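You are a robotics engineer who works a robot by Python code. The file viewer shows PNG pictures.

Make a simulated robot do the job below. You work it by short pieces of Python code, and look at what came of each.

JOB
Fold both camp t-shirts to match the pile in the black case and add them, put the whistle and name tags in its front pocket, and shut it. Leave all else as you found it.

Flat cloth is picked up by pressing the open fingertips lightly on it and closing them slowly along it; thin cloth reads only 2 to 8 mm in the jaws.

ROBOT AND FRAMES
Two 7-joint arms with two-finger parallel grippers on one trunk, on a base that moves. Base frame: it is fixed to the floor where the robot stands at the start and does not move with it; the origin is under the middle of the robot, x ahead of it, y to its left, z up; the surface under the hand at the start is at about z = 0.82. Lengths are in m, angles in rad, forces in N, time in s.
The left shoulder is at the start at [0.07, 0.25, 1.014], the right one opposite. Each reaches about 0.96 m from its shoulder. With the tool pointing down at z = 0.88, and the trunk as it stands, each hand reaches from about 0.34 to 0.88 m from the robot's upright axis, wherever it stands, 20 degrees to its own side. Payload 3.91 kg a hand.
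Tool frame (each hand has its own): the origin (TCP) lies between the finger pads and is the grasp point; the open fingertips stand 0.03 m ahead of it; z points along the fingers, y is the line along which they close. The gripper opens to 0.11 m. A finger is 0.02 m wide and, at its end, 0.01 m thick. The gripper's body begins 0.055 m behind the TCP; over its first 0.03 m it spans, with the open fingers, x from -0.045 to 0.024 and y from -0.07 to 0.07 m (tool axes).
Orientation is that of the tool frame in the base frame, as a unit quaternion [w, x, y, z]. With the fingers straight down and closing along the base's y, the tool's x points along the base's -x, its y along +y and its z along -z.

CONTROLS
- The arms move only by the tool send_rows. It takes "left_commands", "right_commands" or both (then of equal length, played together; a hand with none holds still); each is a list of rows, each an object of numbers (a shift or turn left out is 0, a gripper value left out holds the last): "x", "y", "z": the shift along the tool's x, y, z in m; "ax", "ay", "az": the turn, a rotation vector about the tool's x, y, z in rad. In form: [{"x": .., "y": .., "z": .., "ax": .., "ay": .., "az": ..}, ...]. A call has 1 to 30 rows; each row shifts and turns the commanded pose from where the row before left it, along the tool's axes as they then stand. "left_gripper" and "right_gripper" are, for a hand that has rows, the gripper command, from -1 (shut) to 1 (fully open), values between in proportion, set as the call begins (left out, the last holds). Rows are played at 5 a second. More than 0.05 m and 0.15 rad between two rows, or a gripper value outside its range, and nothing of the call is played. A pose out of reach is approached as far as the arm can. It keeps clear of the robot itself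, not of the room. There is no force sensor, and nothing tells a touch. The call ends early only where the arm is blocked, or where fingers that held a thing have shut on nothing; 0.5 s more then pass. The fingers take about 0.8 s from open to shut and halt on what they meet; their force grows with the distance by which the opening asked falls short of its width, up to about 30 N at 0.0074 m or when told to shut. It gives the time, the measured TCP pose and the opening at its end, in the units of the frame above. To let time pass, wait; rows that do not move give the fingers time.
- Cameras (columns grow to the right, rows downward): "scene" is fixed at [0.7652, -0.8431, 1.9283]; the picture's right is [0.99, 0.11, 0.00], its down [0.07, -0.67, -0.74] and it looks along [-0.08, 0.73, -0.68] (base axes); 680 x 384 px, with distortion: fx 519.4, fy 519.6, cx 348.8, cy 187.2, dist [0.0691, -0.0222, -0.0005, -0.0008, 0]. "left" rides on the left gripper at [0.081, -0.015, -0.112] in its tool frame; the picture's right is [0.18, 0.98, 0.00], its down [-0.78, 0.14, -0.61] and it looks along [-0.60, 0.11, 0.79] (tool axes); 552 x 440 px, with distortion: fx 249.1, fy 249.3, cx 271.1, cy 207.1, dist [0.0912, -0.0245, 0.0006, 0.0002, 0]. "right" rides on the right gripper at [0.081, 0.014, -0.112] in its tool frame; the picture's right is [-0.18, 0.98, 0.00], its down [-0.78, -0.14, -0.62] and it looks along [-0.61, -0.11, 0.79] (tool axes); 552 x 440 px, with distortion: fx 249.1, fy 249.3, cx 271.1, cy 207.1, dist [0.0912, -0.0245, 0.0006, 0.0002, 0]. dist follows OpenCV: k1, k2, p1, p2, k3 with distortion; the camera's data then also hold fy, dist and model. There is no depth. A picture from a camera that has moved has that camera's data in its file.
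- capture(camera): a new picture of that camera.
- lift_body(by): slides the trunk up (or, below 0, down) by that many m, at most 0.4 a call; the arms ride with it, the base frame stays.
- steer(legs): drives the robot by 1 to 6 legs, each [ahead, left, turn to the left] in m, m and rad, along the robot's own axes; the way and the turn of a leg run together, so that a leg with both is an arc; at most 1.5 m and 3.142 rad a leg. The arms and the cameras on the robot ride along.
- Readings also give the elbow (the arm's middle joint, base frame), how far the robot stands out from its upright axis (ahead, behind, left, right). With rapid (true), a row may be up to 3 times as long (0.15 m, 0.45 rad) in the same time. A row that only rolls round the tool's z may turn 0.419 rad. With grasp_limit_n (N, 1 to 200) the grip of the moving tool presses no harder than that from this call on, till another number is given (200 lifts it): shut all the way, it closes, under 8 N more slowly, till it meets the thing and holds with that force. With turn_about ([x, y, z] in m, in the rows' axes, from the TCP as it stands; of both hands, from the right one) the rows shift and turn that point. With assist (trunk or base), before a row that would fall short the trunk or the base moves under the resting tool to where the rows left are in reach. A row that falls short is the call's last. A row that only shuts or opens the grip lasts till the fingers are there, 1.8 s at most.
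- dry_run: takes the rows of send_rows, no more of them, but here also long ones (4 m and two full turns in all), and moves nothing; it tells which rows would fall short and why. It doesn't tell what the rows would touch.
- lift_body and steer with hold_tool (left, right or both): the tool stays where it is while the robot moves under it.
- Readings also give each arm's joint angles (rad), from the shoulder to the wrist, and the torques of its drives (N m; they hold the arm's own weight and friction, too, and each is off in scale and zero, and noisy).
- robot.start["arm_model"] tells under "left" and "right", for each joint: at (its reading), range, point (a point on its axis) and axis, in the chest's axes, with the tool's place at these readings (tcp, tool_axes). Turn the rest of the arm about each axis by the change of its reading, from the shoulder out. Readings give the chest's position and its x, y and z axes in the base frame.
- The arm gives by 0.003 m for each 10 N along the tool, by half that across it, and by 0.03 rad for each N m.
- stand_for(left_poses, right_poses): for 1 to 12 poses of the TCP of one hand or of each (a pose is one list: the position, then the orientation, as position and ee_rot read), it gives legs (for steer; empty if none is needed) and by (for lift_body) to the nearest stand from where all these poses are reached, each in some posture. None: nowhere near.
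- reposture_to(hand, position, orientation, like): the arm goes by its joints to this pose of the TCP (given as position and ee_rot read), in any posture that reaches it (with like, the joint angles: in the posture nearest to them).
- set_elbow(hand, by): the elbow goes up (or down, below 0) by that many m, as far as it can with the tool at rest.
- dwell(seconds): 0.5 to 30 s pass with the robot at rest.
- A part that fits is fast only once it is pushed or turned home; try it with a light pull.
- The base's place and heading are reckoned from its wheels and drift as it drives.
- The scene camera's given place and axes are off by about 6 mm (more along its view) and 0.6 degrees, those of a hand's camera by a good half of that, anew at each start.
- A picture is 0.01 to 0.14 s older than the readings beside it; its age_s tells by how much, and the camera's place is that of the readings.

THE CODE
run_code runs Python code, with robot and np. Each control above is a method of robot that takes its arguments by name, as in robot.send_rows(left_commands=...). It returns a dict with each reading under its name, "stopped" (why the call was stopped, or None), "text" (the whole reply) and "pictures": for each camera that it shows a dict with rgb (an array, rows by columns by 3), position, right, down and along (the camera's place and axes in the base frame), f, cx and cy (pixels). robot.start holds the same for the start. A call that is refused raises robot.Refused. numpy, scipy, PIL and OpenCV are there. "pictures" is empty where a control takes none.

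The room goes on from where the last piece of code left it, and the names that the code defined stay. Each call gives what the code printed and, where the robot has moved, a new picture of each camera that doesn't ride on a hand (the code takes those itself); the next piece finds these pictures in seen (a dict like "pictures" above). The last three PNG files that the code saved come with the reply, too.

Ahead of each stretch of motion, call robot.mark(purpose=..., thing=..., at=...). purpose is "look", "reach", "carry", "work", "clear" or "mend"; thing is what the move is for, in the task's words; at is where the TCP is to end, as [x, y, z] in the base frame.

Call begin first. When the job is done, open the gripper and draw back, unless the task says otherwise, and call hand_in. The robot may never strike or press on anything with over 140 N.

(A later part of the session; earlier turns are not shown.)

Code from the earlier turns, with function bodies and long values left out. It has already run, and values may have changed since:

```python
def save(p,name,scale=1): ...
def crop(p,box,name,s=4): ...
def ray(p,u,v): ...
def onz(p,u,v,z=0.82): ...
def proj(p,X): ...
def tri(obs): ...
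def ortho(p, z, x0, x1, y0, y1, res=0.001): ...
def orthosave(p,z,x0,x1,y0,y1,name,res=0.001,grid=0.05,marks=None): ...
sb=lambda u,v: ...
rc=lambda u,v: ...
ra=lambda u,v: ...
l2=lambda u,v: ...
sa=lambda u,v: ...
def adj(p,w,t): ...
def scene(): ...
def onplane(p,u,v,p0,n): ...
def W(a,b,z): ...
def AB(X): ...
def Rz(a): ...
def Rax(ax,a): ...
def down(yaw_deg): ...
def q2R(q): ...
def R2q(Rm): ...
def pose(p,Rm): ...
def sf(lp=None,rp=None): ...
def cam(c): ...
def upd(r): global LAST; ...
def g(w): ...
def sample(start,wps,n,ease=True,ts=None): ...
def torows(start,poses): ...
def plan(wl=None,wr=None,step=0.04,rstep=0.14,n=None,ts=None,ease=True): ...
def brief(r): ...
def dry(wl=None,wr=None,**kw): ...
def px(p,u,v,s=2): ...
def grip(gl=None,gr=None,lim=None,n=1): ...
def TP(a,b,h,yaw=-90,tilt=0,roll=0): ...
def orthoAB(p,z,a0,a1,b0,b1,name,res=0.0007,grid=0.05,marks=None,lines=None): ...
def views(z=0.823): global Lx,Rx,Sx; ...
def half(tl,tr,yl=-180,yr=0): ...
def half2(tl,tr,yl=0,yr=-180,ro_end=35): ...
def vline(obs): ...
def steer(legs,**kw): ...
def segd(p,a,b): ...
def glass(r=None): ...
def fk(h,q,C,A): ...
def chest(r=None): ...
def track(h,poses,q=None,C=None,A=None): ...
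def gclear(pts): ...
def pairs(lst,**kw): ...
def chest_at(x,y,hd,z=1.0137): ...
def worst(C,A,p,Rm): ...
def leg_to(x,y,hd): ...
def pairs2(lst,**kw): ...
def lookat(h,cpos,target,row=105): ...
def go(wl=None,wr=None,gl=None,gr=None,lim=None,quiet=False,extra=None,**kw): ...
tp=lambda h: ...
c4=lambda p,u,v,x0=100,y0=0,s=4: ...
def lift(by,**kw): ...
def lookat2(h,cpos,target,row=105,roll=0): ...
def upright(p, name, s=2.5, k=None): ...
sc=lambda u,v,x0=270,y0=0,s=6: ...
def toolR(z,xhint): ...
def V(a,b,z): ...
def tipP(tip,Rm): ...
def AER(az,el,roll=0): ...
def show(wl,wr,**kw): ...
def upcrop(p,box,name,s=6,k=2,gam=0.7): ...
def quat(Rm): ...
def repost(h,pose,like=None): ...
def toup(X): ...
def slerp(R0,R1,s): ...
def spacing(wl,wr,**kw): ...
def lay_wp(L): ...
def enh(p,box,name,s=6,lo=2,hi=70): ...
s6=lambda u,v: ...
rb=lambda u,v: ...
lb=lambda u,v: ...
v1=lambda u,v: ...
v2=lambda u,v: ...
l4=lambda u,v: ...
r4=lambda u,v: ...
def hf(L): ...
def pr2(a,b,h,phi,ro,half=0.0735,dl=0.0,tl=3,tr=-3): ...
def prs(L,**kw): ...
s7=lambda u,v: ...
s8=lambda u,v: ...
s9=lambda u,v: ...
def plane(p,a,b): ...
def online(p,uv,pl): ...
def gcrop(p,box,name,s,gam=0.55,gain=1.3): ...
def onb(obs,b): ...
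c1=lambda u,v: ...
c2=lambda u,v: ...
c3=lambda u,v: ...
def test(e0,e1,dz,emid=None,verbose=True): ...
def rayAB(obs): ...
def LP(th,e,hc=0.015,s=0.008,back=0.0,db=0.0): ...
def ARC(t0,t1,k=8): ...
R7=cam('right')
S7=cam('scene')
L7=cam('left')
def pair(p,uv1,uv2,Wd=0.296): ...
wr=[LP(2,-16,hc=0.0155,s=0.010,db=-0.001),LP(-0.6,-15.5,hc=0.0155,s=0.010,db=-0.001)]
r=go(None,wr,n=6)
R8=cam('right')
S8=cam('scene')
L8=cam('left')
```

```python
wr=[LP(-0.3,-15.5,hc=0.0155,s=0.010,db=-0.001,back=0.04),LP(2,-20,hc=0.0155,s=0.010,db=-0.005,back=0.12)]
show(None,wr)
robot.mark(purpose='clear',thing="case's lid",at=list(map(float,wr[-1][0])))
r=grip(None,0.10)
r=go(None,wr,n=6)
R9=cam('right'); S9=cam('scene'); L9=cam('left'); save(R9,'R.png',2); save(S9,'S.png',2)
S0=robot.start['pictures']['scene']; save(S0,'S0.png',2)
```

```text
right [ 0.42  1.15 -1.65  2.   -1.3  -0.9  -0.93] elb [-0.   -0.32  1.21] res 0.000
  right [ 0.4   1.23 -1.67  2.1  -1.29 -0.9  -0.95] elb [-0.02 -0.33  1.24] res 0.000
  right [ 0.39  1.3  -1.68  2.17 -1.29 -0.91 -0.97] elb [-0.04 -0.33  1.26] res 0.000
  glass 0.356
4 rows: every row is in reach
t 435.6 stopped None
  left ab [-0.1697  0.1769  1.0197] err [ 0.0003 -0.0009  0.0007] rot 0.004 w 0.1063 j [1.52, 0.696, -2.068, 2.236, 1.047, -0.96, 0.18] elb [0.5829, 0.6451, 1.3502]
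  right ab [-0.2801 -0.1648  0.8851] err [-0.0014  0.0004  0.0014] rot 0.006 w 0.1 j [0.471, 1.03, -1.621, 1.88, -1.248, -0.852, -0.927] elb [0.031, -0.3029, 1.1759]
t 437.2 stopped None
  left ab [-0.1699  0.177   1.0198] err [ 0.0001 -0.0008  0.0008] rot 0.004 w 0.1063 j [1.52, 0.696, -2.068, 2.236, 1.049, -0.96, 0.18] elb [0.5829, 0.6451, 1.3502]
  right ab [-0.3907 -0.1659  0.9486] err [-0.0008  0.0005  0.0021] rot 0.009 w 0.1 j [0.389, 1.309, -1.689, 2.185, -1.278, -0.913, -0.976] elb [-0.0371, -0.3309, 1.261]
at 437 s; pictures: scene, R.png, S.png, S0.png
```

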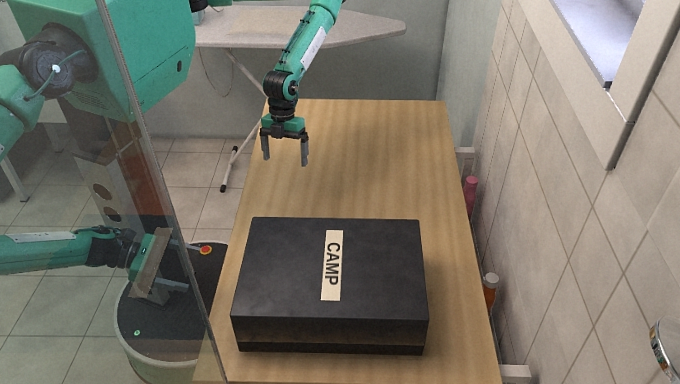

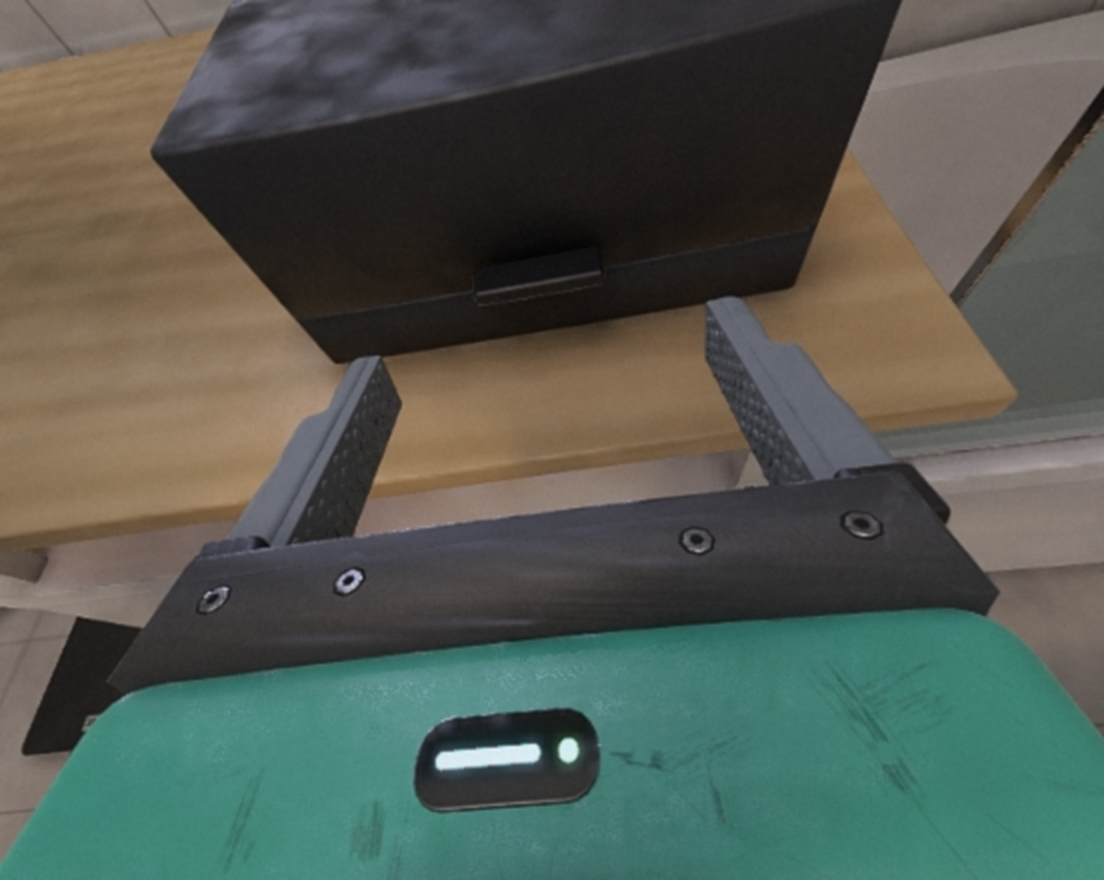

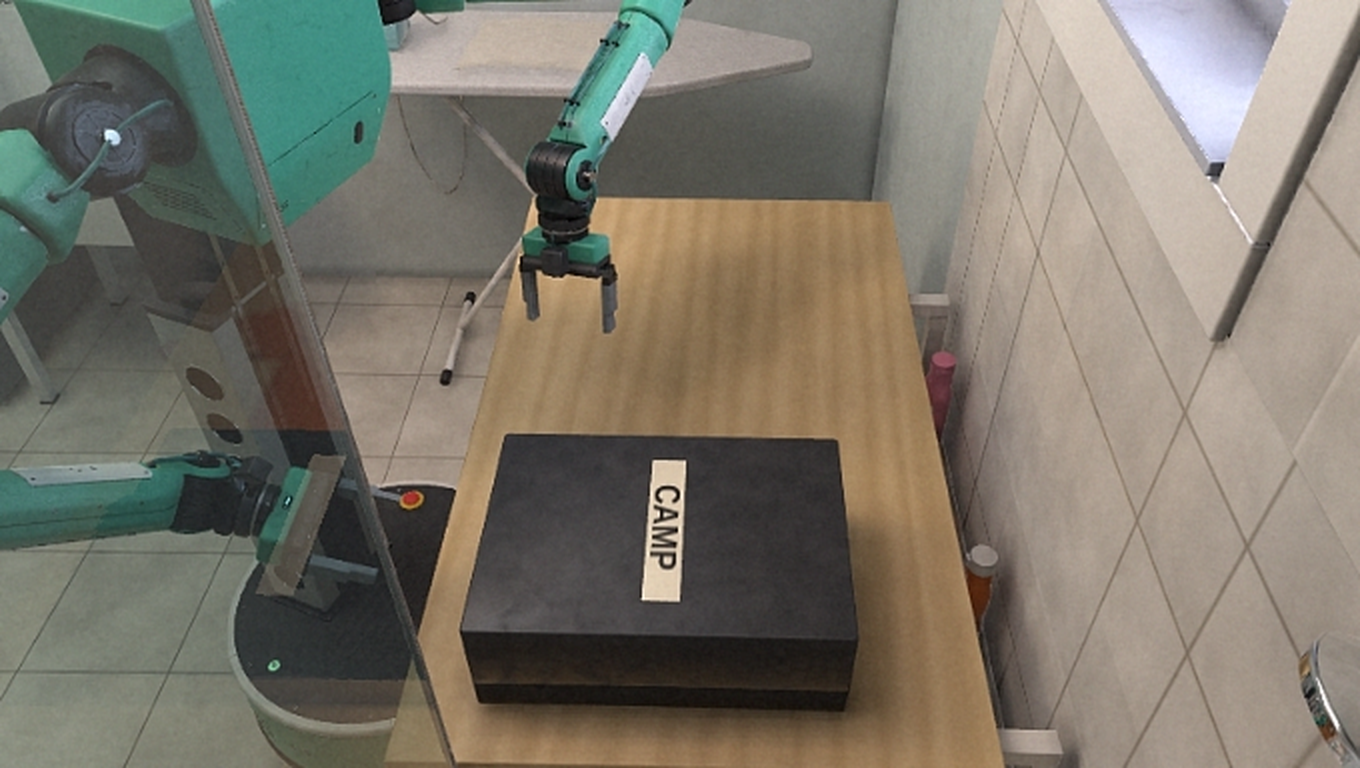

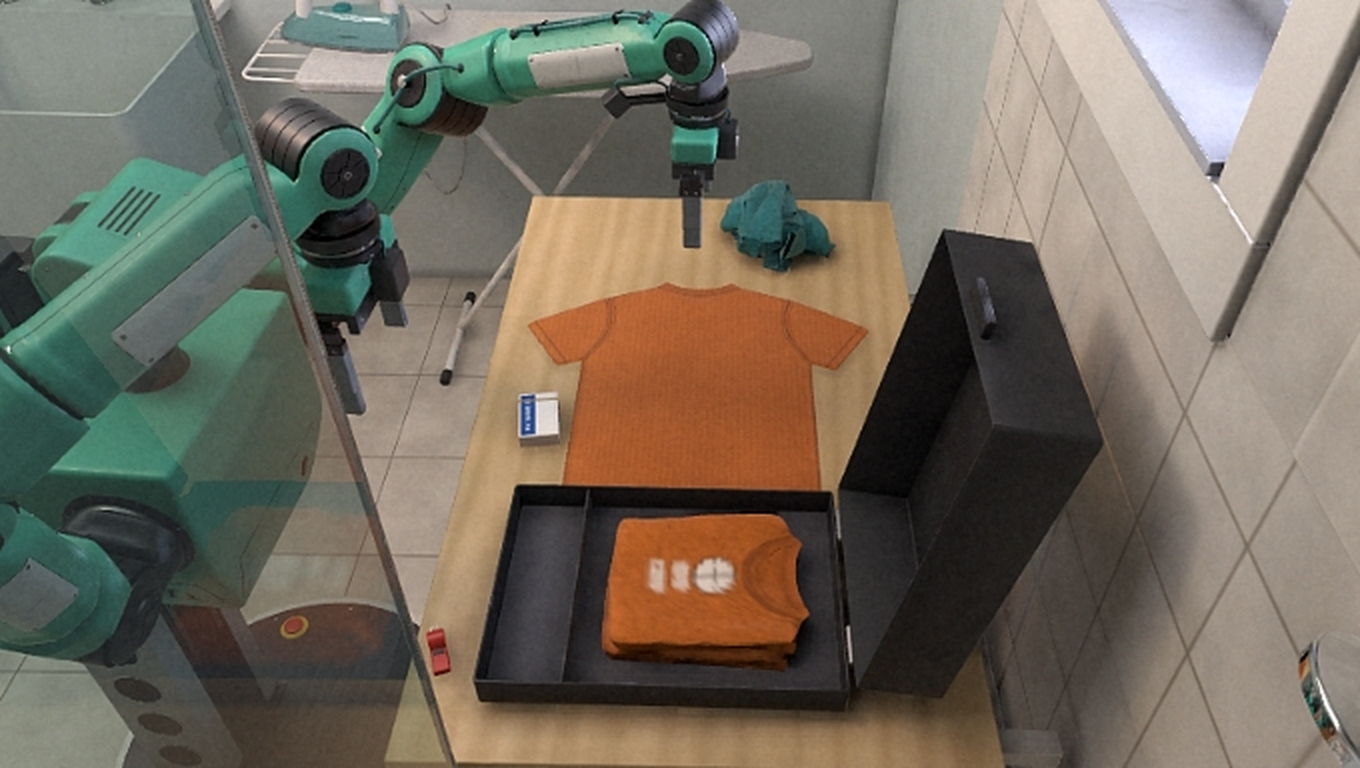

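Request:
hand_in()

```text
Handed in.
```

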